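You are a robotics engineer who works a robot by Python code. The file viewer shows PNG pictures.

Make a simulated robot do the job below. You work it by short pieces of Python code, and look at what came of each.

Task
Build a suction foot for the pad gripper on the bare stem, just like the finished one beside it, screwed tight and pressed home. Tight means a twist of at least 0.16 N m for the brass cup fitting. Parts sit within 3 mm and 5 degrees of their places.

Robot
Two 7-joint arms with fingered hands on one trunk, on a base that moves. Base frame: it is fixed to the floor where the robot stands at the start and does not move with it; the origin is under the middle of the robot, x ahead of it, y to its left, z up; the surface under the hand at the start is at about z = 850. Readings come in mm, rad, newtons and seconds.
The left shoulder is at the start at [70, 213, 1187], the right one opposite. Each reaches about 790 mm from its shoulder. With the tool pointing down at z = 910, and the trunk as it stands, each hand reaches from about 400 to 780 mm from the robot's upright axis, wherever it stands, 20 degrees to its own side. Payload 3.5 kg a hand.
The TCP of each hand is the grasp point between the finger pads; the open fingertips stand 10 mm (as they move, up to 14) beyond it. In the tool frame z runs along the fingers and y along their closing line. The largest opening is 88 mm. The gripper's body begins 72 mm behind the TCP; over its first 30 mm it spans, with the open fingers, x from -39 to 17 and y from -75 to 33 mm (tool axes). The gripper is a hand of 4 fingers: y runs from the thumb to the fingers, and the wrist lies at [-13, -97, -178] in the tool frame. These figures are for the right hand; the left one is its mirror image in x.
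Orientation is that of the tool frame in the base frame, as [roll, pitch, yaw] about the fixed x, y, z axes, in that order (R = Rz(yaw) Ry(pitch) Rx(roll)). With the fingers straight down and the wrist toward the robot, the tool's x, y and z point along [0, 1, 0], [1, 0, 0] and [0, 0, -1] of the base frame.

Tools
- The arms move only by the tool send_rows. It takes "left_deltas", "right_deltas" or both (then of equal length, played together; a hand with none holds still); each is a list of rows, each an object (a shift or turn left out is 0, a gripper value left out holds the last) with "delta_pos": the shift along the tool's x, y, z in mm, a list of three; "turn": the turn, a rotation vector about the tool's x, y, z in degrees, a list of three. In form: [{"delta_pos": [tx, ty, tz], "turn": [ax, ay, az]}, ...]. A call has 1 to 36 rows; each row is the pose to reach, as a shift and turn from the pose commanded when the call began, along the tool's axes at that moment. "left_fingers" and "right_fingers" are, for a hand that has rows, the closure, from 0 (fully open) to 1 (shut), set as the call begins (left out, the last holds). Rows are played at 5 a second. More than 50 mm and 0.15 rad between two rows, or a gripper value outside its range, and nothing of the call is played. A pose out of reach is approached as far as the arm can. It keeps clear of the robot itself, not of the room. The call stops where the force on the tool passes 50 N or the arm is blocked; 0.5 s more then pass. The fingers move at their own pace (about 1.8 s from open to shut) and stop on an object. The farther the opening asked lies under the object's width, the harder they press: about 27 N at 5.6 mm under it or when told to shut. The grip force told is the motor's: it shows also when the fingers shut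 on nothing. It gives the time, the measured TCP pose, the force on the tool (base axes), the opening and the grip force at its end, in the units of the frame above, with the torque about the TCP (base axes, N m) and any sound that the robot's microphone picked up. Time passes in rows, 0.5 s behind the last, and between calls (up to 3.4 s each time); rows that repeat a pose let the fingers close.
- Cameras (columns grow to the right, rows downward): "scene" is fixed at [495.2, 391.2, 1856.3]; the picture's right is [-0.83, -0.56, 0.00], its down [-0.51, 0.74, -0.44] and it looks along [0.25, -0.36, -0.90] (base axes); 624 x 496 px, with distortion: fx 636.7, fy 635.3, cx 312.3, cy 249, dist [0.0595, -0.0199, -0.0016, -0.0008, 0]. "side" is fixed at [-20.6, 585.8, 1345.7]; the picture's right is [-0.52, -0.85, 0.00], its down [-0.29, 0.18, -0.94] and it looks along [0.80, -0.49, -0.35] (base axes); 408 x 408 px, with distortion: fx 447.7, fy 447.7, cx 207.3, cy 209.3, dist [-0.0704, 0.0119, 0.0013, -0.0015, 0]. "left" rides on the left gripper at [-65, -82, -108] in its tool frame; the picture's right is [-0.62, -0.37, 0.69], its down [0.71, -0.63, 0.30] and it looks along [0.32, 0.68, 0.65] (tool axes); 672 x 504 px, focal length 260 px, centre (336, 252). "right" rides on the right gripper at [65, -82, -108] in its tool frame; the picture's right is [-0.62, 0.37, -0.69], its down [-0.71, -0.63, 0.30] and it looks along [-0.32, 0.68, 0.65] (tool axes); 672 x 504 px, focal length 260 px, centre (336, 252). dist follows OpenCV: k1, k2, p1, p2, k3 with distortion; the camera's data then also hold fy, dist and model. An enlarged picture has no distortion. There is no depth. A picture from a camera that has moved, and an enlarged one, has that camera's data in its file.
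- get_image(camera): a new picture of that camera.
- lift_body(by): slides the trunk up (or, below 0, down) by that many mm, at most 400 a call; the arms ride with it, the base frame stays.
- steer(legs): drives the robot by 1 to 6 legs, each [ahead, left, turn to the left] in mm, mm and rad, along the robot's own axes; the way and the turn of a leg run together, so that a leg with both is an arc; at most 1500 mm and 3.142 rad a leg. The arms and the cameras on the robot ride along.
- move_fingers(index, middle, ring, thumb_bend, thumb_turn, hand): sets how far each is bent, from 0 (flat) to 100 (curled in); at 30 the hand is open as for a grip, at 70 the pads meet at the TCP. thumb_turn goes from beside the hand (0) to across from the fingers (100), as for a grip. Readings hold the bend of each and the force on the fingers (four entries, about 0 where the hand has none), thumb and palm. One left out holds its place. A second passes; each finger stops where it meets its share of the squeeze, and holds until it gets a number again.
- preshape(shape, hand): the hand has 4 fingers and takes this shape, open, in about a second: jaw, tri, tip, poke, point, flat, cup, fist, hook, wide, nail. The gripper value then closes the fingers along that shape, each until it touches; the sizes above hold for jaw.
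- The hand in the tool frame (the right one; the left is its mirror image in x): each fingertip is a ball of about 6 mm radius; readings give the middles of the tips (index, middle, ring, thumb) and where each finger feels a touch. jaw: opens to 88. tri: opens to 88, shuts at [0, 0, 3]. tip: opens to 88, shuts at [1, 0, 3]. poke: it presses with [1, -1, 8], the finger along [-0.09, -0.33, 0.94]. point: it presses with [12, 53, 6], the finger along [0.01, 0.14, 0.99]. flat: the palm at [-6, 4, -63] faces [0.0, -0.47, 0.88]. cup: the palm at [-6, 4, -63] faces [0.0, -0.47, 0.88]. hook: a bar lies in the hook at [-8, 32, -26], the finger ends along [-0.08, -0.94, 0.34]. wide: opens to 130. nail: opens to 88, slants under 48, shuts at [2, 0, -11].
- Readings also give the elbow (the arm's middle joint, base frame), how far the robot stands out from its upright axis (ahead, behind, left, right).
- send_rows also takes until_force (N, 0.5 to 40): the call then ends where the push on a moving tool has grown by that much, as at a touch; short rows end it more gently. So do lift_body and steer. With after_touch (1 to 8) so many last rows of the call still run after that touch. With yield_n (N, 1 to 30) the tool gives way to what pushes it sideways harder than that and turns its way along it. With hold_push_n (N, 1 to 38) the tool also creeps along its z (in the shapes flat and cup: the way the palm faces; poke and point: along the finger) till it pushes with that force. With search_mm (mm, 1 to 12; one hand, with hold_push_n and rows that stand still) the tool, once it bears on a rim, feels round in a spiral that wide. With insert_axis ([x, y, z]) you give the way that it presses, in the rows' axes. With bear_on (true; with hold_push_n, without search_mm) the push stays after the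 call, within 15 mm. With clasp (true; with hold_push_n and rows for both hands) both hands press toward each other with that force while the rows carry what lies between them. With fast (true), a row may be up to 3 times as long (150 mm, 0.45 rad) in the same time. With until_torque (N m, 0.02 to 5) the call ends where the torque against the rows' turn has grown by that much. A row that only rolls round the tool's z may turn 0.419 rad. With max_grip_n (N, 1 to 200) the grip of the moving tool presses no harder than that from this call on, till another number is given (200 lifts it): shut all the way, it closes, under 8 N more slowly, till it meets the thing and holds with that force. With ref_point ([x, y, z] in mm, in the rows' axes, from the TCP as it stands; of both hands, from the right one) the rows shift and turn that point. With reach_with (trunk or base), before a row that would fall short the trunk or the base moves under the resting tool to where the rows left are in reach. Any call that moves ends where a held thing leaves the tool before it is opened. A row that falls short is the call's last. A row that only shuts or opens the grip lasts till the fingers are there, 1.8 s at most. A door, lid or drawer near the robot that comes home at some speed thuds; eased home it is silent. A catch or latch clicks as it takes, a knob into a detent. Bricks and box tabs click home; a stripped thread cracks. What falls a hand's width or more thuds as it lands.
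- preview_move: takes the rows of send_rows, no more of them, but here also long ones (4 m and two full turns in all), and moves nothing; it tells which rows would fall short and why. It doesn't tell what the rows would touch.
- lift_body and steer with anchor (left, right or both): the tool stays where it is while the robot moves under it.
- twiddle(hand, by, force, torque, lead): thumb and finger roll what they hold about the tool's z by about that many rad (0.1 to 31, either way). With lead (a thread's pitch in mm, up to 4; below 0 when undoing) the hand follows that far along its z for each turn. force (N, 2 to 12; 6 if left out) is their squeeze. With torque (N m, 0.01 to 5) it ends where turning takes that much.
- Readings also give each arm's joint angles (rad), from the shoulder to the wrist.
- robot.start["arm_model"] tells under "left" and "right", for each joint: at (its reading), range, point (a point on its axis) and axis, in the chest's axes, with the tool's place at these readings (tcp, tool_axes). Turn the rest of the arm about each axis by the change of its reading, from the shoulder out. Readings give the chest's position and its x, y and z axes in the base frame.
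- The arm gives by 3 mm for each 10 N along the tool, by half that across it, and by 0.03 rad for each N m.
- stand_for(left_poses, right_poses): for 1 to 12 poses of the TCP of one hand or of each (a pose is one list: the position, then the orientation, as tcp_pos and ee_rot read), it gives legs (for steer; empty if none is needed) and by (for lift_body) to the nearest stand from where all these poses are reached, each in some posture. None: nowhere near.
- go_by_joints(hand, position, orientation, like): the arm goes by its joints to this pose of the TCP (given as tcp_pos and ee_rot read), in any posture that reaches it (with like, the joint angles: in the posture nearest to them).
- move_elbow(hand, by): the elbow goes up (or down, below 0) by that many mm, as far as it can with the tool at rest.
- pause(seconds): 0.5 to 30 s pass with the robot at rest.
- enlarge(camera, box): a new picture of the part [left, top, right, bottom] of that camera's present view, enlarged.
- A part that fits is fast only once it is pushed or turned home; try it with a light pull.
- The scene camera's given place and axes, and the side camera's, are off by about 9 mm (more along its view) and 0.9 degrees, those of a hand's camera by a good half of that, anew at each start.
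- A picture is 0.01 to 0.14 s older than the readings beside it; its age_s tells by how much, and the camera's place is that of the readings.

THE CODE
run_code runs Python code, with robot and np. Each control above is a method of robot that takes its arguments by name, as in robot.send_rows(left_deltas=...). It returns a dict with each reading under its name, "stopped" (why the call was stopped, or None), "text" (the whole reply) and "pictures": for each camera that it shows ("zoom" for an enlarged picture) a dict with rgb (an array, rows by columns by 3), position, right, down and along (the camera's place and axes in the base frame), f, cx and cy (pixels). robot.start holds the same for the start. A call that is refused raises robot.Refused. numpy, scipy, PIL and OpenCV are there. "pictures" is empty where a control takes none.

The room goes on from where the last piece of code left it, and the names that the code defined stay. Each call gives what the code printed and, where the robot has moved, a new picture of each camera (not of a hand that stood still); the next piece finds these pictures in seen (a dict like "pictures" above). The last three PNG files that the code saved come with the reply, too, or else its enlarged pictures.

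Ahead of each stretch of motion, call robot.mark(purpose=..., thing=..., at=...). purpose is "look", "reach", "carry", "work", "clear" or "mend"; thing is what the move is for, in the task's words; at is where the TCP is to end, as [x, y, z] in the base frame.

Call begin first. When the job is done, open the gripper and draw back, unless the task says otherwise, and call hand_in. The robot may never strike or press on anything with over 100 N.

Request:
begin()

```text
The code runs in /workdir/runs/start0.
t: 0.0
left_tcp_pos: [474.3, 246.4, 1198.4]
left_ee_rot: [-3.141, 0.001, 1.571]
left_contact_force: [-0.1, 0.4, -0.5]
left_torque: [-0.01, 0.01, 0.05]
left_gripper_width: 87.8
left_grasp_force: 0.1
left_shape: jaw
left_bend: [30.0, 30.0, 30.0, 30.0, 97.0]
left_finger forces: [0.0, 0.0, 0.0, 0.0, 0.1, 0.1]
left_fingertips: [[-5.2, 49.4, 1.9], [9.2, 49.7, 3.4], [23.2, 50.0, -0.1], [0.5, -49.9, 1.1]]
left_joint angles: [2.726, 0.822, 1.0, 1.936, 1.279, -0.25, -0.518]
left_elbow: [171.4, 413.1, 1382.7]
right_tcp_pos: [528.5, -191.3, 1201.7]
right_ee_rot: [3.141, 0.001, 1.57]
right_contact_force: [-0.2, 0.0, 0.1]
right_torque: [-0.04, -0.01, -0.01]
right_gripper_width: 87.7
right_grasp_force: 0.1
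right_shape: jaw
right_bend: [30.0, 30.0, 30.0, 30.0, 97.0]
right_finger forces: [0.0, 0.1, 0.1, 0.1, 0.1, 0.1]
right_fingertips: [[5.2, 48.9, 1.7], [-8.9, 50.2, 3.6], [-22.6, 50.1, -0.5], [-0.3, -50.4, 1.0]]
right_joint angles: [2.803, 0.435, 0.637, 1.766, 0.833, -0.398, -0.342]
right_elbow: [185.1, -321.7, 1438.8]
trunk travel left (down, up): [-750.0, 90.0]
robot x, y, heading: [3.2, 2.5, -0.0]
stands out: [592.0, 265.0, 488.0, 395.0]
chest position: [3.5, 0.7, 1186.8]
chest axes: [[1.0, 0.0, -0.0026], [0.0, 1.0, -0.0004], [0.0026, 0.0004, 1.0]]
at 0 s; pictures: scene, right, left, side
```

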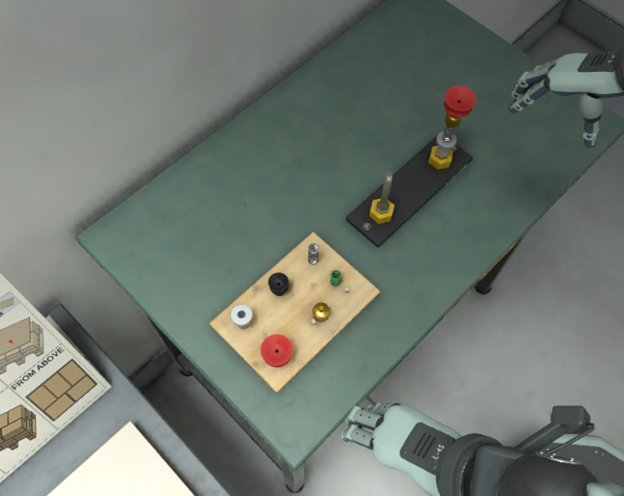

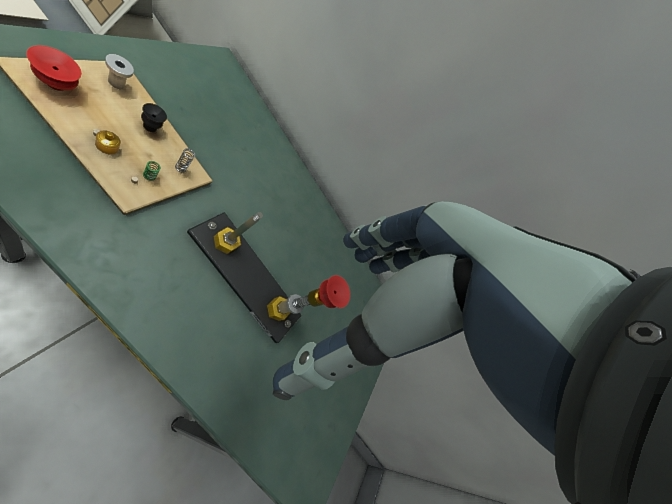

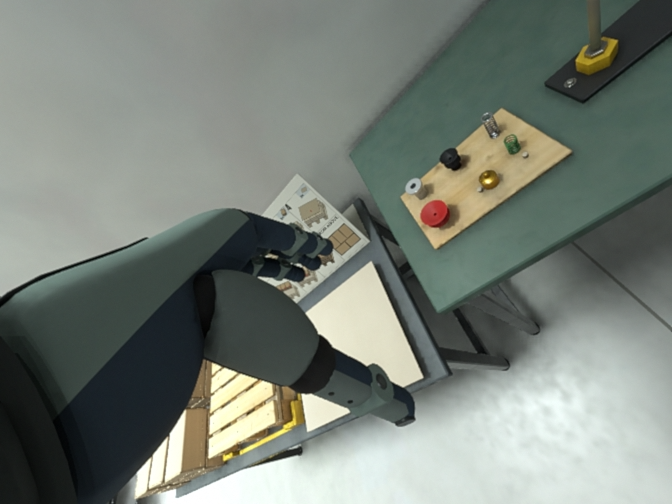

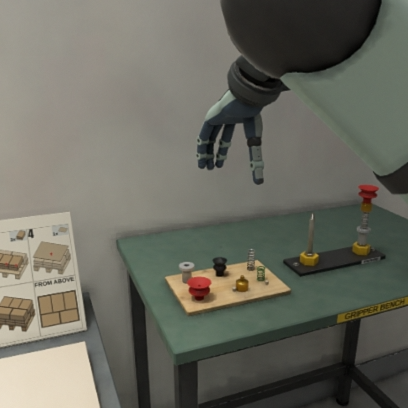

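```python
from PIL import Image
import cv2
print(robot.start.keys())
def save(p,name,s=1):
    im=Image.fromarray(p['rgb'] if isinstance(p,dict) else p)
    if s!=1: im=im.resize((int(im.width*s),int(im.height*s)),Image.LANCZOS)
    im.save(name)
def Z(cam,box,name=None,s=1):
    r=robot.enlarge(camera=cam,box=box)
    p=r['pictures']['zoom']
    if name: save(p,name,s)
    return p
z1=Z('side',[330,175,410,275],'a.png')
z2=Z('side',[170,225,290,315],'b.png')
z3=Z('side',[275,195,345,285],'c.png')
print({k:(v if k!='rgb' else v.shape) for k,v in z1.items()})
print({k:(v if k!='rgb' else v.shape) for k,v in robot.start['pictures']['scene'].items()})
```

```text
dict_keys(['stopped', 'text', 't', 'left_tcp_pos', 'left_ee_rot', 'left_contact_force', 'left_torque', 'left_gripper_width', 'left_grasp_force', 'left_shape', 'left_bend', 'left_finger forces', 'left_fingertips', 'left_joint angles', 'left_elbow', 'right_tcp_pos', 'right_ee_rot', 'right_contact_force', 'right_torque', 'right_gripper_width', 'right_grasp_force', 'right_shape', 'right_bend', 'right_finger forces', 'right_fingertips', 'right_joint angles', 'right_elbow', 'trunk travel left (down, up)', 'robot x, y, heading', 'stands out', 'chest position', 'chest axes', 'pictures', 'arm_model'])
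Traceback (most recent call last):
  File "code1", line 14, in <module>
    z1=Z('side',[330,175,410,275],'a.png')
  File "code1", line 10, in Z
    r=robot.enlarge(camera=cam,box=box)
Refused: 410 is not a number from 0 to 408
at 0 s; pictures: none, as the robot has not moved
```

```python
z1=Z('side',[320,175,408,275],'a.png')
z2=Z('side',[170,225,290,315],'b.png')
z3=Z('side',[275,195,345,285],'c.png')
print({k:(v if k!='rgb' else v.shape) for k,v in z1.items()})
for c in robot.start['pictures']: print(c,{k:(v if k!='rgb' else v.shape) for k,v in robot.start['pictures'][c].items()})
print(robot.start['arm_model'])
```

```text
{'position': array([ -20.6,  585.8, 1345.7]), 'right': array([-0.5227, -0.8525,  0.    ]), 'down': array([-0.2949,  0.1808, -0.9383]), 'along': array([ 0.7999, -0.4904, -0.3459]), 'f': 1797.0, 'cx': -433.4, 'cy': 140.3, 'age_s': 0.034, 'rgb': (408, 408, 3)}
scene {'position': array([ 495.2,  391.2, 1856.3]), 'right': array([-0.8262, -0.5634,  0.    ]), 'down': array([-0.5063,  0.7426, -0.4384]), 'along': array([ 0.247 , -0.3622, -0.8988]), 'f': 636.7, 'cx': 312.3, 'cy': 249.0, 'fy': 635.3, 'dist': array([ 0.0595, -0.0199, -0.0016, -0.0008,  0.    ]), 'model': 'radial', 'age_s': 0.049, 'rgb': (496, 624, 3)}
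right {'position': array([ 447.6, -127.7, 1309.5]), 'right': array([ 0.3686, -0.6206,  0.692 ]), 'down': array([-0.631 , -0.7137, -0.304 ]), 'along': array([ 0.6826, -0.3245, -0.6547]), 'f': 260.0, 'cx': 336.0, 'cy': 252.0, 'age_s': 0.032, 'rgb': (504, 672, 3)}
left {'position': array([ 392.1,  180.6, 1306.6]), 'right': array([-0.3693, -0.6202, -0.6921]), 'down': array([-0.6296,  0.7147, -0.3045]), 'along': array([ 0.6835,  0.3232, -0.6544]), 'f': 260.0, 'cx': 336.0, 'cy': 252.0, 'age_s': 0.024, 'rgb': (504, 672, 3)}
side {'position': array([ -20.6,  585.8, 1345.7]), 'right': array([-0.5227, -0.8525,  0.    ]), 'down': array([-0.2949,  0.1808, -0.9383]), 'along': array([ 0.7999, -0.4904, -0.3459]), 'f': 447.7, 'cx': 207.3, 'cy': 209.3, 'fy': 447.7, 'dist': array([-0.0704,  0.0119,  0.0013, -0.0015,  0.    ]), 'model': 'radial', 'age_s': 0.034, 'rgb': (408, 408, 3)}
{'left': {'at': [2.72568, 0.8224, 1.00007, 1.93627, 1.27863, -0.24976, -0.51784], 'range': [[-1.15192, 2.96706], [-0.40143, 2.56563], [-2.56563, 2.56563], [0.03491, 2.51327], [-1.46608, 1.46608], [-2.00713, 2.00713], [-3.00197, 3.00197]], 'point': [[66.9, 144.9, 0.4], [66.9, 212.4, 0.4], [91.1, 277.3, 55.6], [169.1, 412.0, 194.4], [316.1, 249.3, 237.4], [370.9, 258.2, 191.1], [404.2, 258.2, 147.3]], 'axis': [[0.0, -1.0, -0.0004], [-0.9158, -0.0002, 0.4017], [-0.2734, -0.7325, -0.6235], [0.6117, 0.3679, -0.7004], [0.5206, 0.4795, 0.7065], [0.3943, -0.8689, 0.2992], [-0.6051, -0.0004, 0.7961]], 'slides': [False, False, False, False, False, False, False], 'tcp': [468.5, 245.7, 13.6], 'tool_axes': [[-0.0001, 1.0, 0.0004], [1.0, 0.0001, 0.0041], [0.0041, 0.0004, -1.0]]}, 'right': {'at': [2.8023, 0.43441, 0.63635, 1.76558, 0.83339, -0.39776, -0.34139], 'range': [[-1.15192, 2.96706], [-0.40143, 2.56563], [-2.56563, 2.56563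], [0.03491, 2.51327], [-1.46608, 1.46608], [-2.00713, 2.00713], [-3.00197, 3.00197]], 'point': [[66.9, -145.9, 0.3], [66.9, -213.3, 0.3], [93.4, -250.6, 76.0], [179.7, -322.0, 252.0], [363.1, -195.7, 233.0], [424.4, -205.0, 195.9], [457.7, -205.0, 152.2]], 'axis': [[0.0, -1.0, -0.0004], [0.9439, 0.0001, -0.3304], [0.2997, -0.4211, 0.8561], [-0.4491, 0.7294, 0.5161], [-0.4569, 0.3088, -0.8342], [-0.2663, -0.9423, -0.203], [0.6054, 0.0004, -0.7959]], 'slides': [False, False, False, False, False, False, False], 'tcp': [522.1, -192.4, 18.6], 'tool_axes': [[-0.0001, 1.0, 0.0004], [1.0, 0.0001, 0.0045], [0.0045, 0.0004, -1.0]]}}
at 0 s; pictures: a.png, b.png, c.png
```

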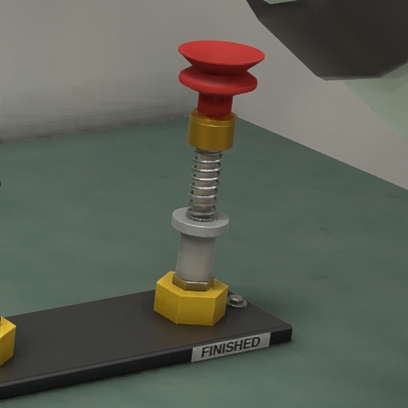

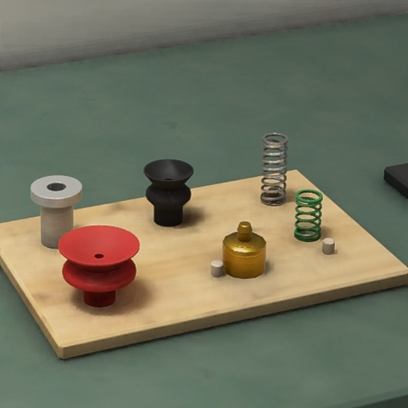

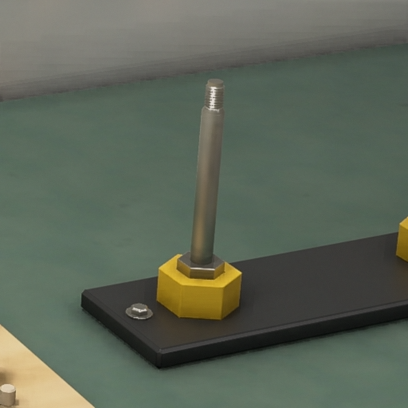

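```python
z4=Z('side',[335,175,403,243],'a.png',2)
z5=Z('side',[335,205,403,273],'b.png',2)
z6=Z('side',[215,238,283,306],'c.png',2)
```

```text
at 0 s; pictures: a.png, b.png, c.png
```

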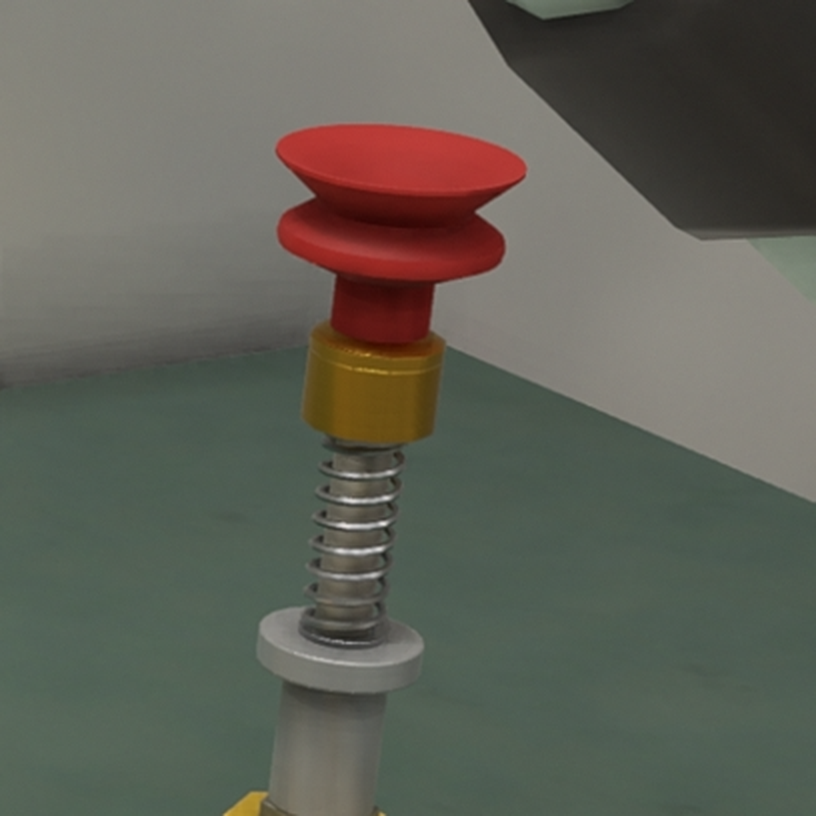

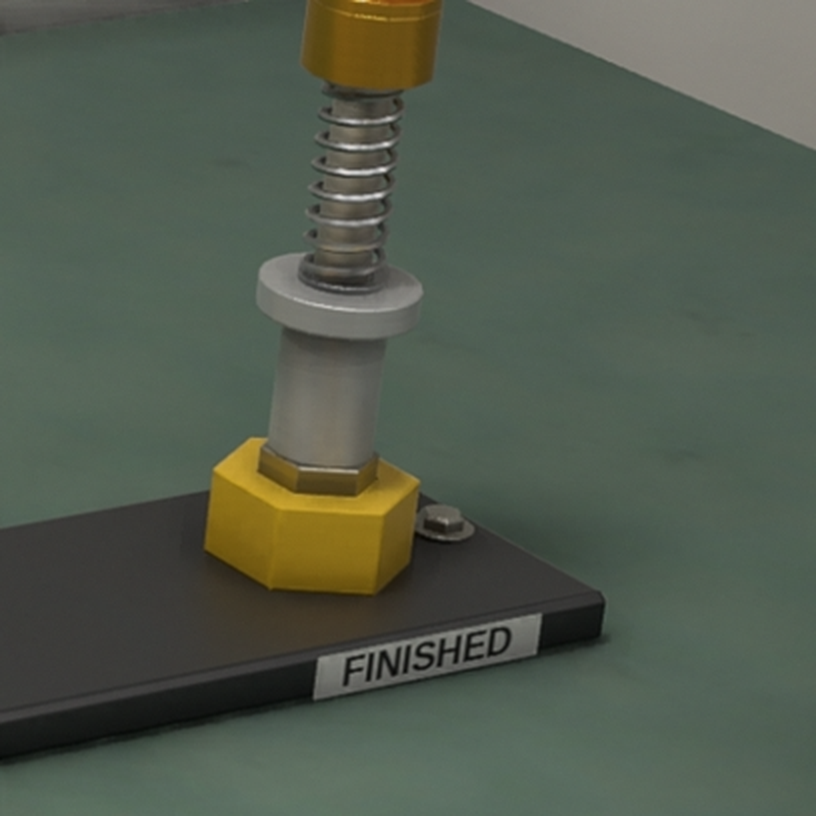

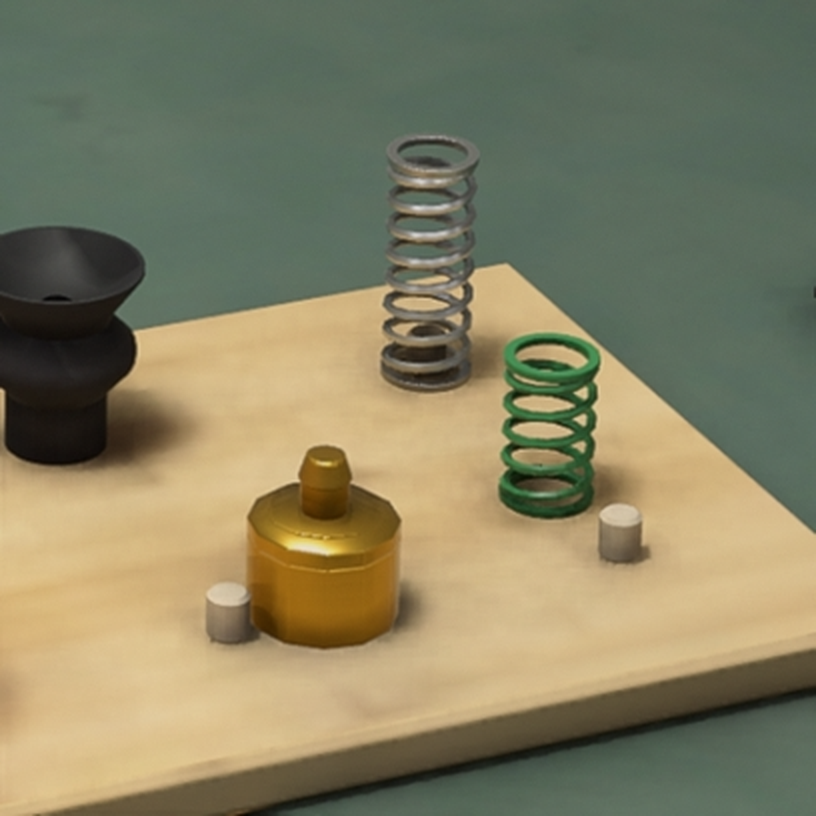

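```python
z7=Z('scene',[400,75,504,179],'a.png',1.6)
z8=Z('scene',[260,230,364,334],'b.png',1.6)
z9=Z('scene',[210,280,314,384],'c.png',1.6)
print(z7['rgb'].shape)
```

```text
(497, 624, 3)
at 0 s; pictures: a.png, b.png, c.png
```

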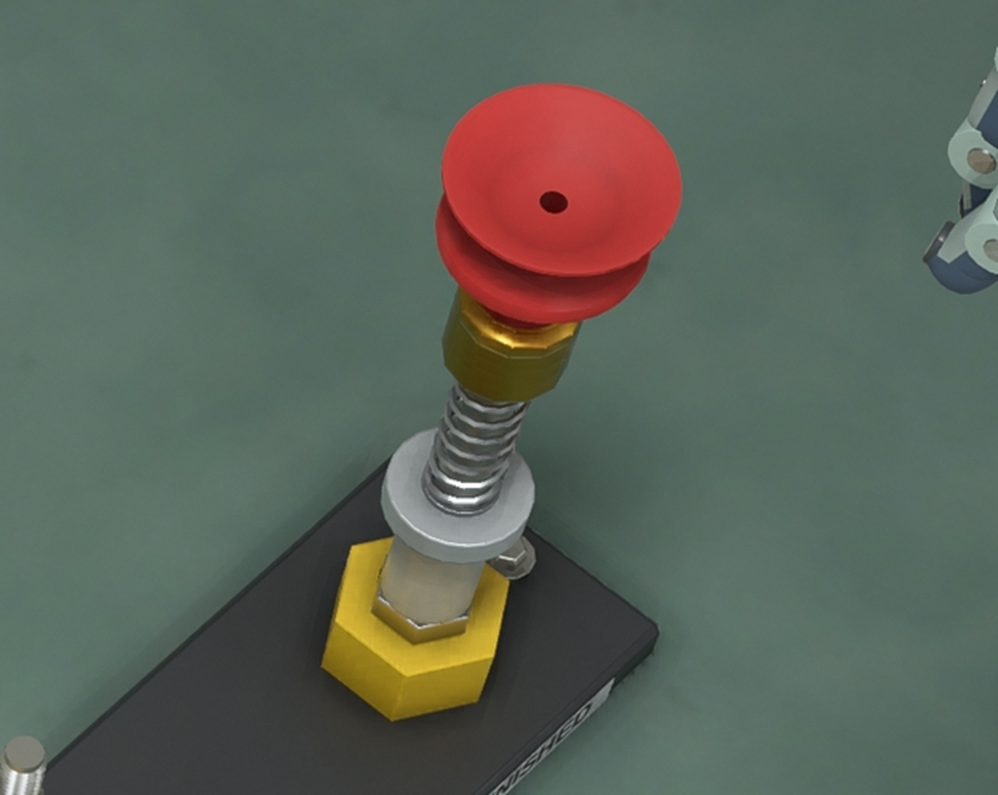

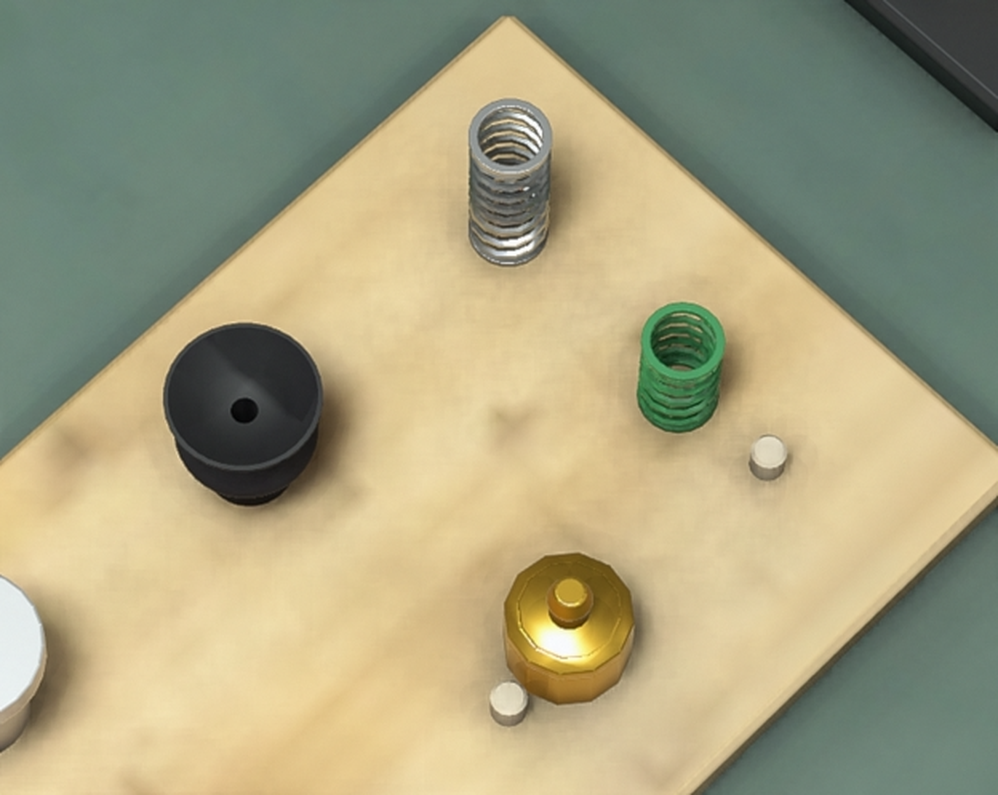

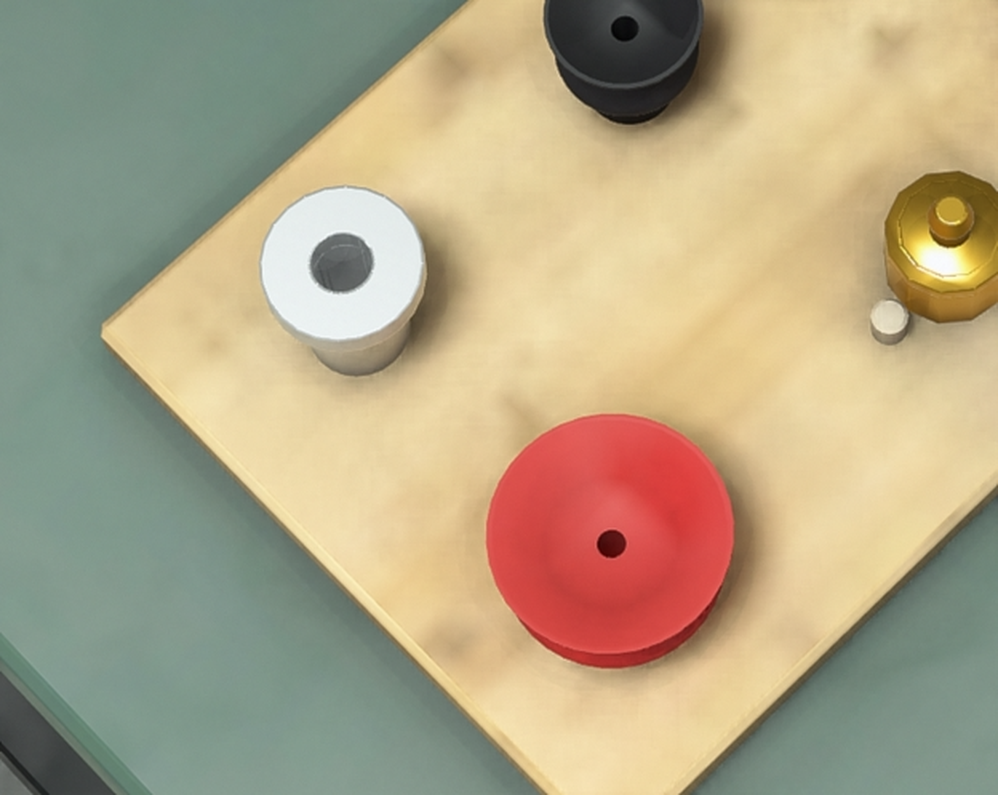

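```python
z10=Z('right',[250,255,362,339],'a.png',1.4)
z11=Z('right',[85,110,205,200],'b.png',1.4)
z12=Z('right',[180,190,292,274],'c.png',1.4)
print(z10['rgb'].shape)
```

```text
(504, 672, 3)
at 0 s; pictures: a.png, b.png, c.png
```

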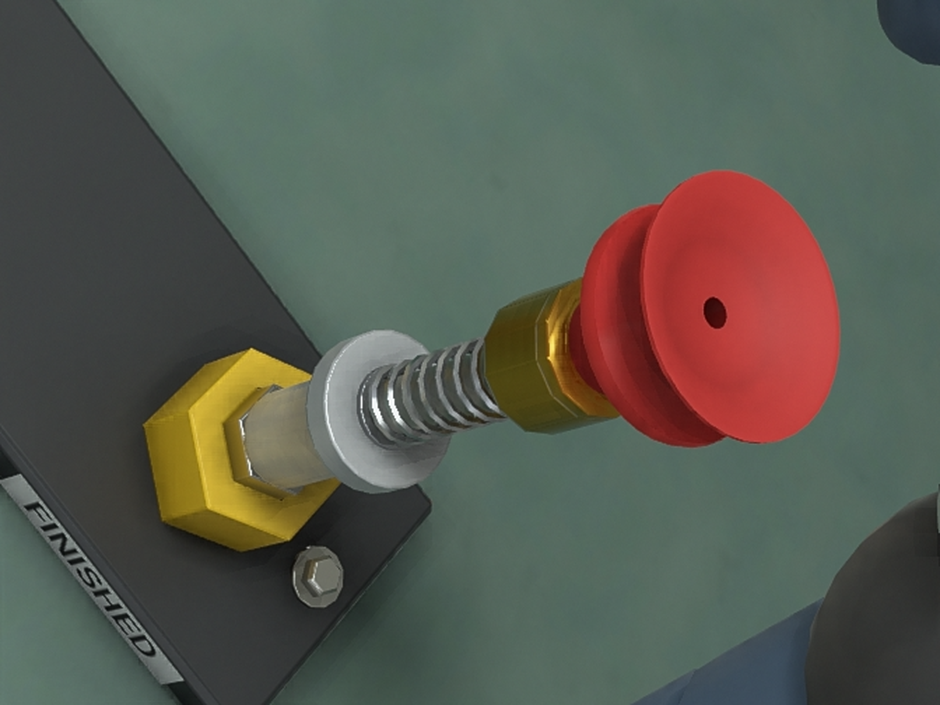

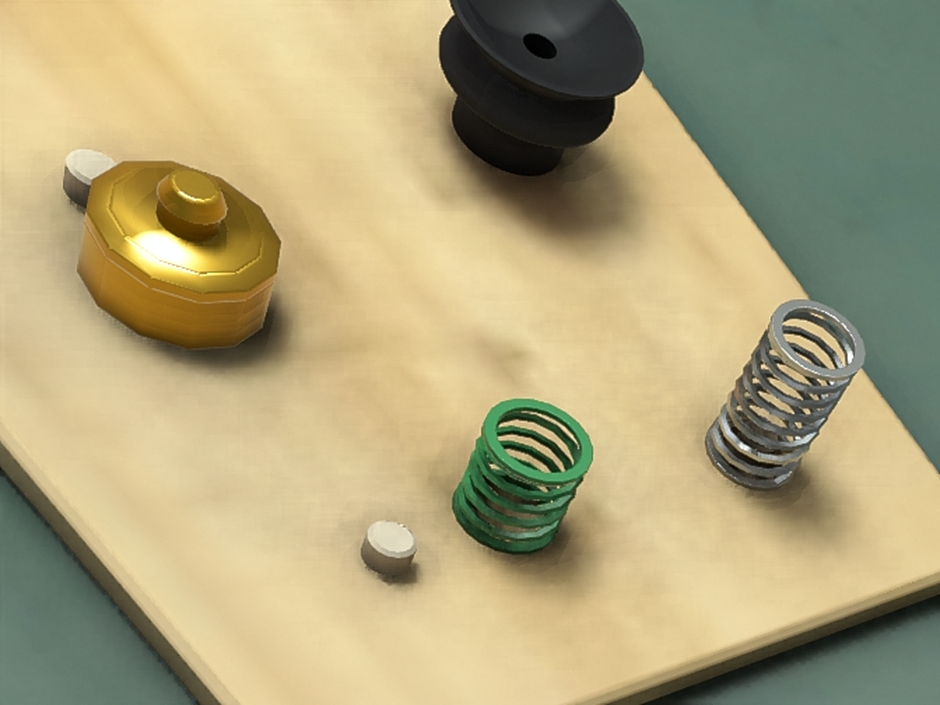

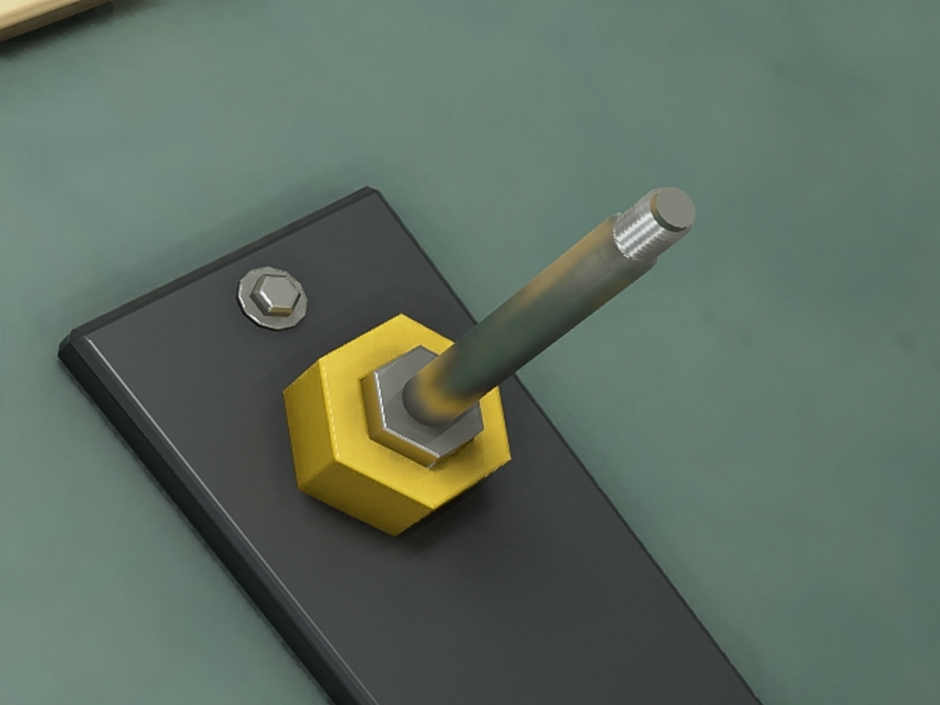

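```python
from scipy.spatial.transform import Rotation as Rot
from scipy.optimize import least_squares
np.set_printoptions(precision=2,suppress=True,linewidth=160)
def ray(p,u,v,s=1):
    u=(u+0.5)/s-0.5; v=(v+0.5)/s-0.5
    x=(u-p['cx'])/p['f']; y=(v-p['cy'])/p.get('fy',p['f'])
    if 'dist' in p:
        x,y=cv2.undistortPoints(np.array([[[x,y]]],float),np.eye(3),np.array(p['dist']))[0,0]
    d=x*np.array(p['right'])+y*np.array(p['down'])+np.array(p['along'])
    return np.array(p['position'],float),d/np.linalg.norm(d)
def tri(rs):
    A=np.zeros((3,3));b=np.zeros(3)
    for o,d in rs:
        M=np.eye(3)-np.outer(d,d);A+=M;b+=M@o
    X=np.linalg.solve(A,b)
    return X,[round(float(np.linalg.norm(np.cross(X-o,d))),1) for o,d in rs]
for n,a,b,c in [('steel',(510,137),(433,153),(817,338)),('green',(683,338),(552,353),(538,440)),('brass',(570,594),(325,453),(194,184)),('peg1',(769,450),(620,515),(391,538)),('peg2',(508,696),(228,593),(90,163))]:
    print(n,tri([ray(z8,*a,1.6),ray(z6,*b,2),ray(z11,*c,1.4)]))
print('stem',tri([ray(z7,24,754,1.6),ray(z3,215,82),ray(z12,674,208,1.4)]))
print('fin cup',tri([ray(z7,562,180,1.6),ray(z4,402,159,2),ray(z10,741,307,1.4)]))
print('bush',tri([ray(z9,342,263,1.6),ray(z2,56,186)]))
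print('red',tri([ray(z9,610,534,1.6),ray(z2,99,246)]))
zl1=Z('left',[395,165,507,249],'a.png',1.4)
zl2=Z('left',[450,100,562,184],'b.png',1.4)
zl3=Z('left',[535,0,672,103],'c.png',1.4)
```

```text
steel (array([757.15,  -1.52, 891.42]), [3.1, 13.4, 10.8])
green (array([702.73,  10.34, 873.28]), [3.1, 13.1, 10.4])
brass (array([689.17,  74.08, 876.11]), [3.8, 13.4, 10.3])
peg1 (array([676.84,  13.47, 850.88]), [3.0, 13.0, 10.4])
peg2 (array([691.13,  94.18, 852.41]), [4.1, 13.9, 10.3])
stem (array([ 710.25, -149.34,  972.62]), [0.7, 11.8, 11.3])
fin cup (array([ 682.05, -312.89, 1016.65]), [1.9, 9.9, 11.6])
bush (array([792.25, 151.46, 869.41]), [6.9, 6.9])
red (array([709.54, 167.03, 867.66]), [7.4, 7.4])
at 0 s; pictures: a.png, b.png, c.png
```

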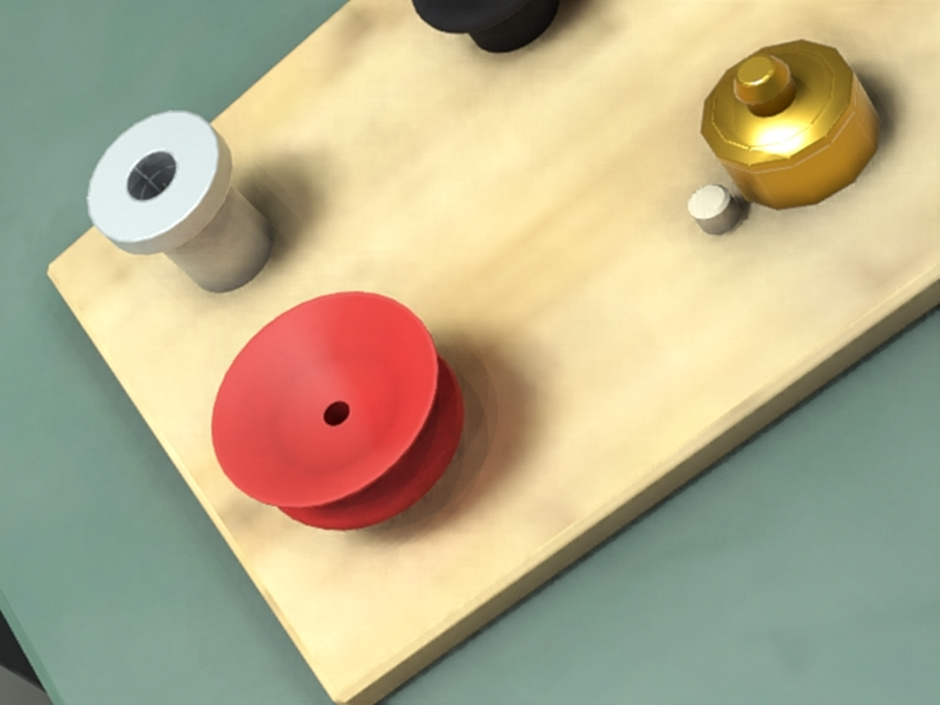

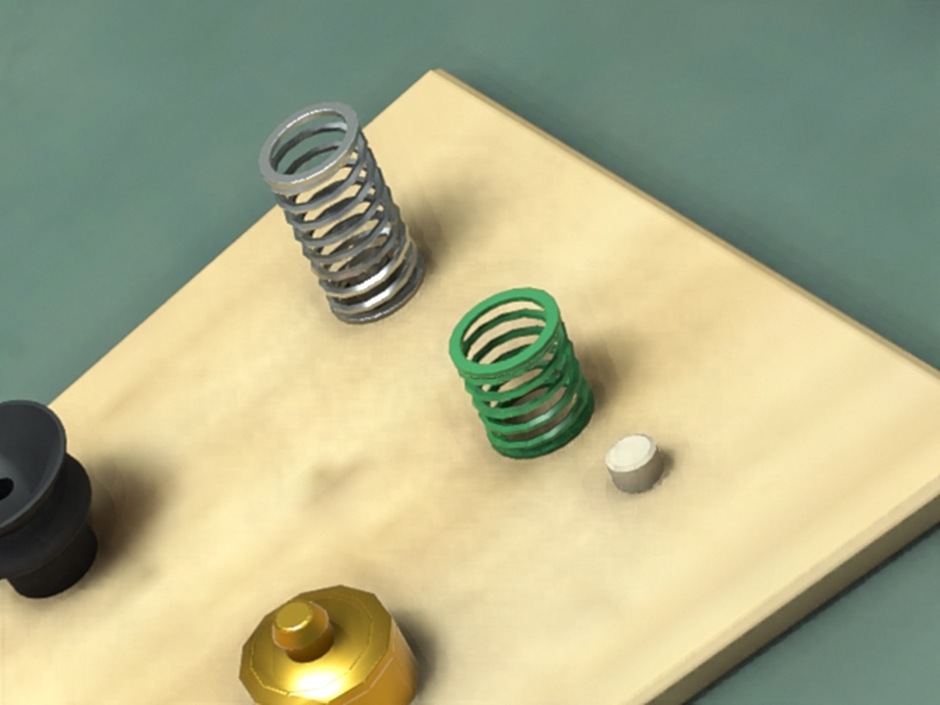

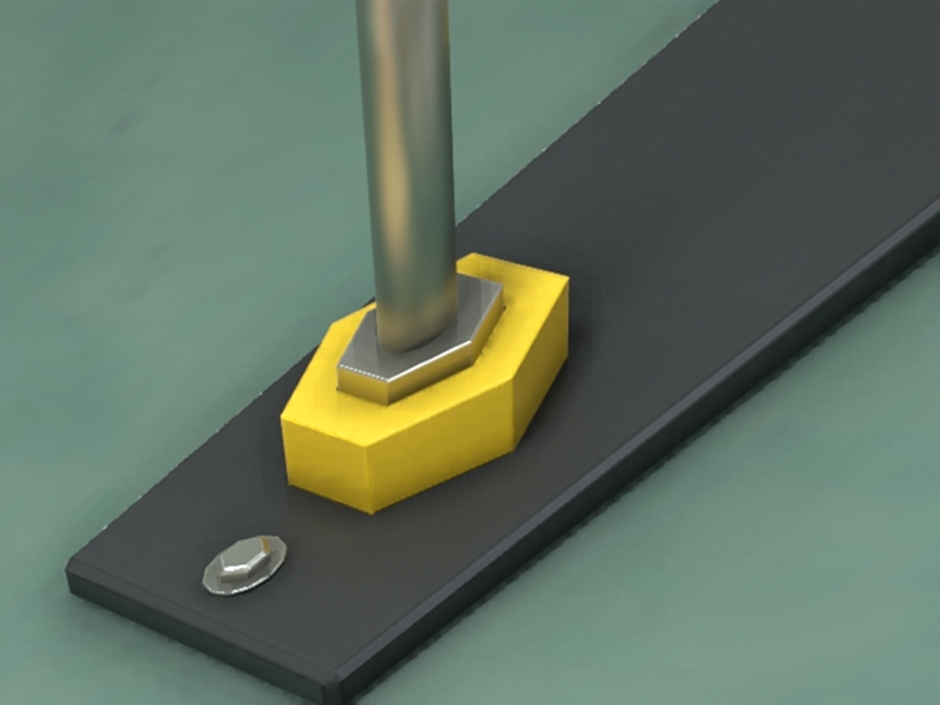

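```python
z13=Z('right',[20,30,150,128],'a.png',1.4)
z14=Z('scene',[330,160,434,243],'b.png',1.6)
z15=Z('side',[165,245,233,313],'c.png',2)
```

```text
at 0 s; pictures: a.png, b.png, c.png
```

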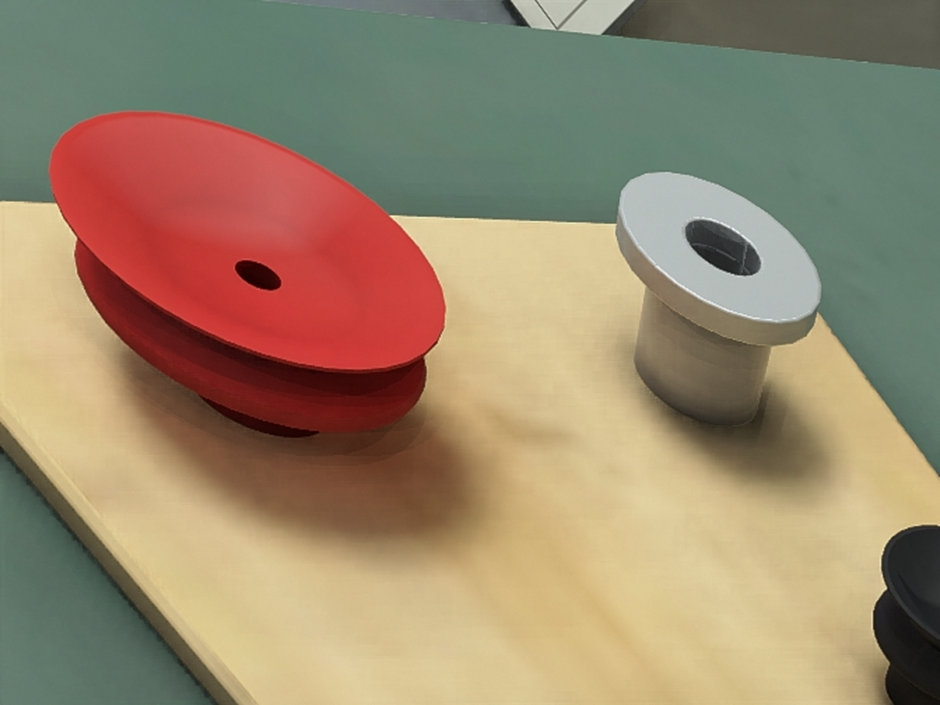

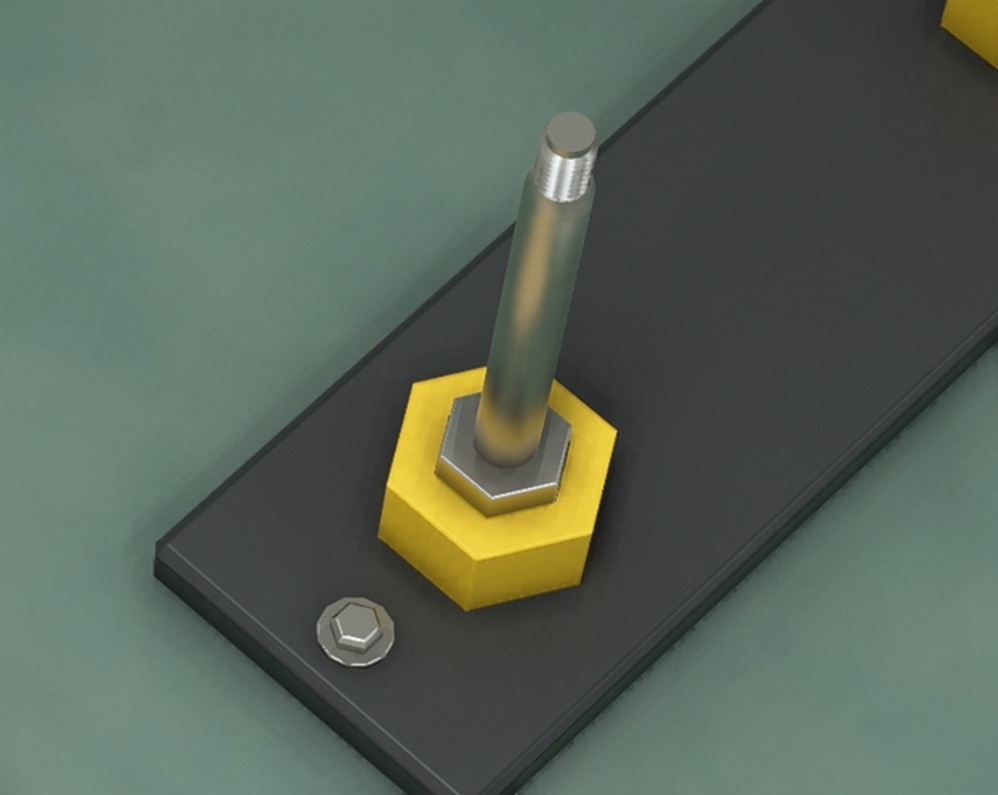

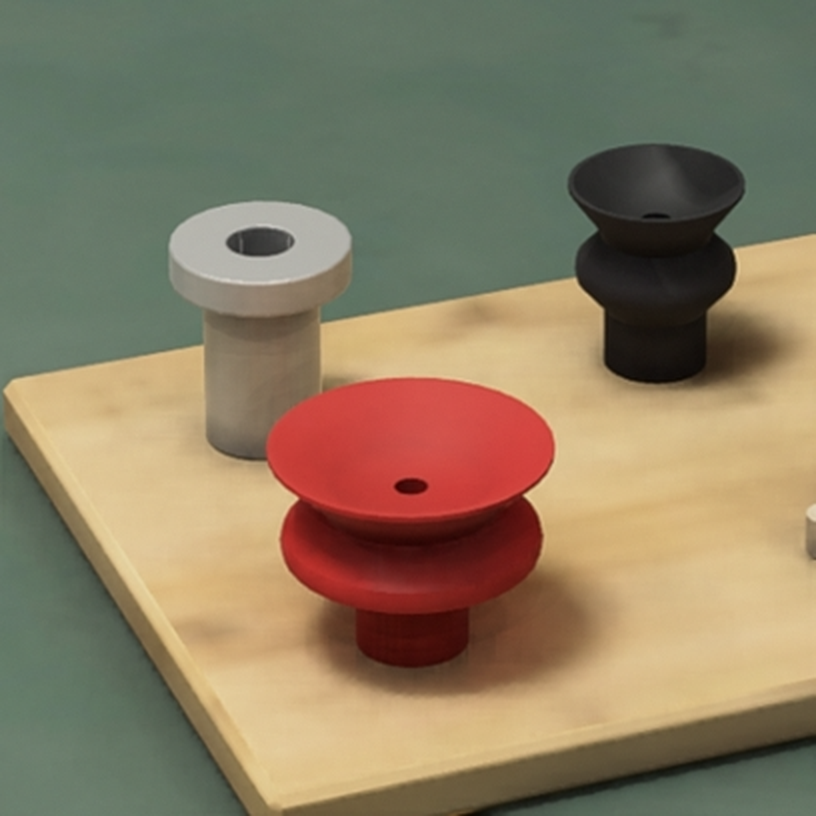

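```python
z16=Z('scene',[500,55,624,154],'a.png',1.6)
z17=Z('side',[185,110,275,200],'b.png',2)
z18=Z('scene',[325,385,429,468],'c.png',1.6)
```

```text
at 0 s; pictures: a.png, b.png, c.png
```

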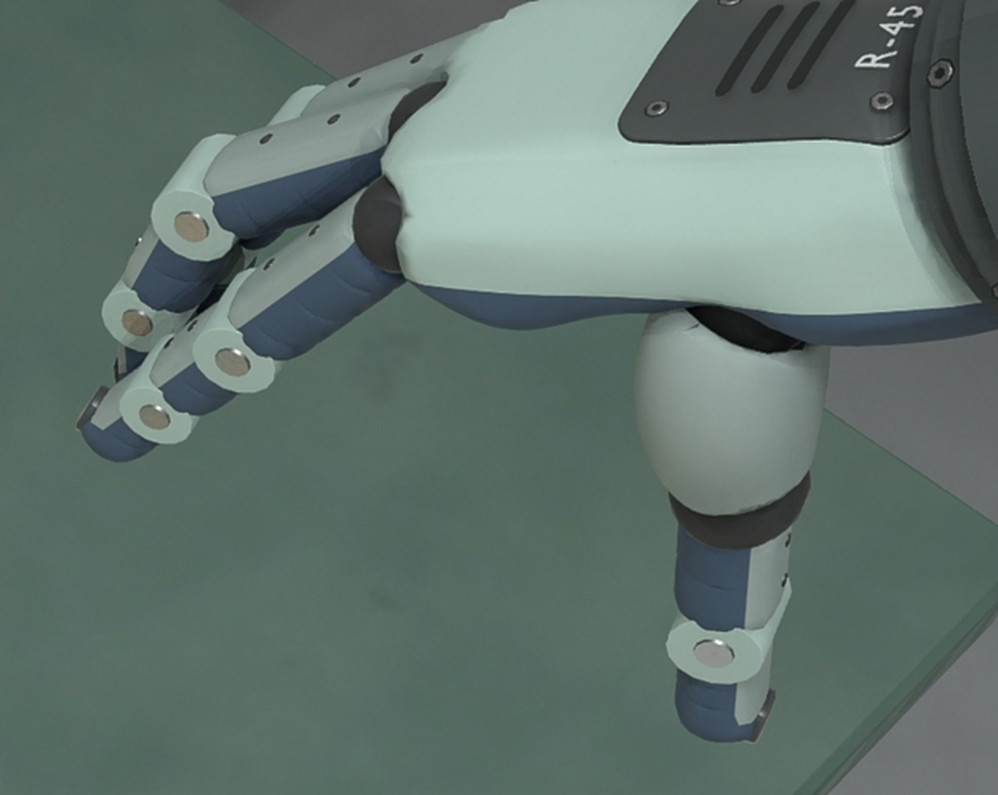

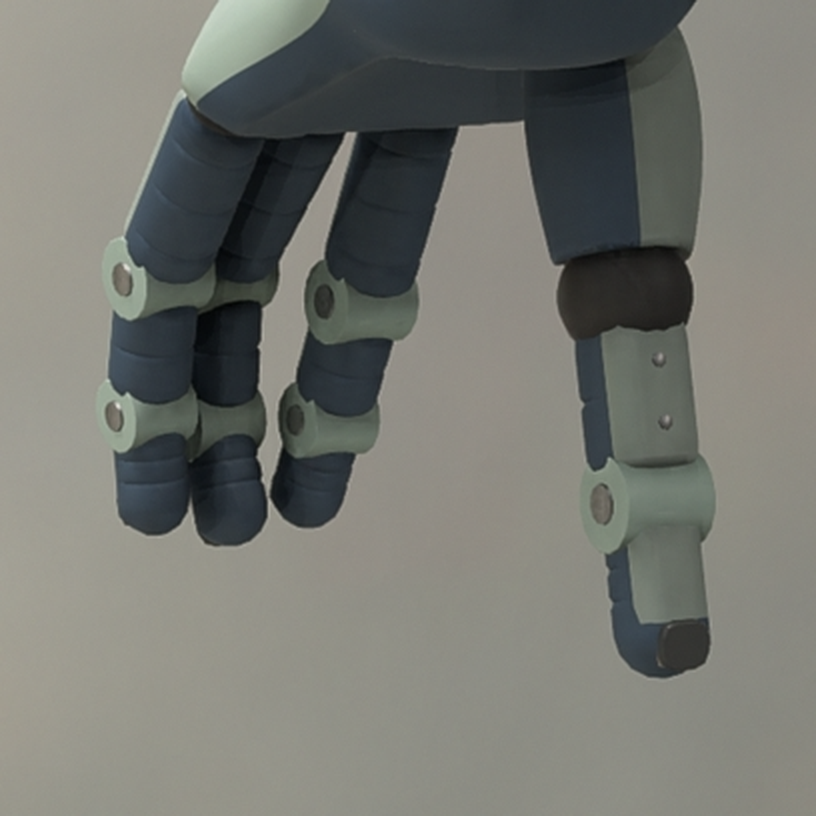

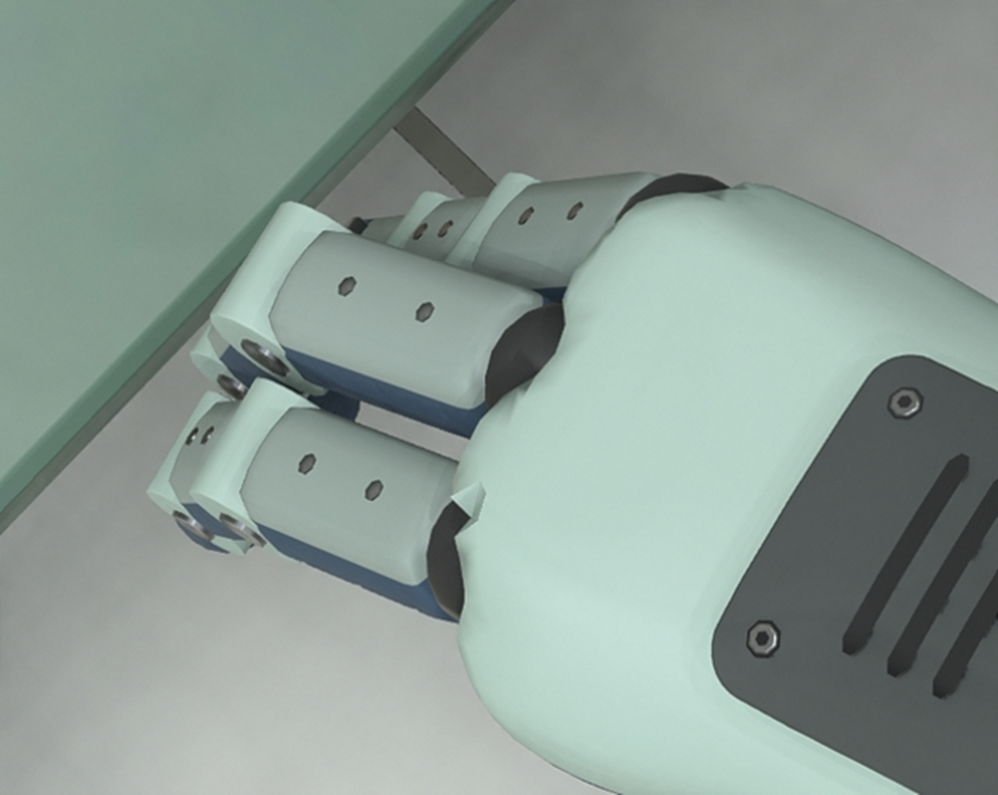

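```python
z19=Z('right',[330,205,442,289],'a.png',1.4)
z20=Z('right',[250,330,362,414],'b.png',1.4)
z21=Z('left',[240,210,352,294],'c.png',1.4)
```

```text
at 0 s; pictures: a.png, b.png, c.png
```

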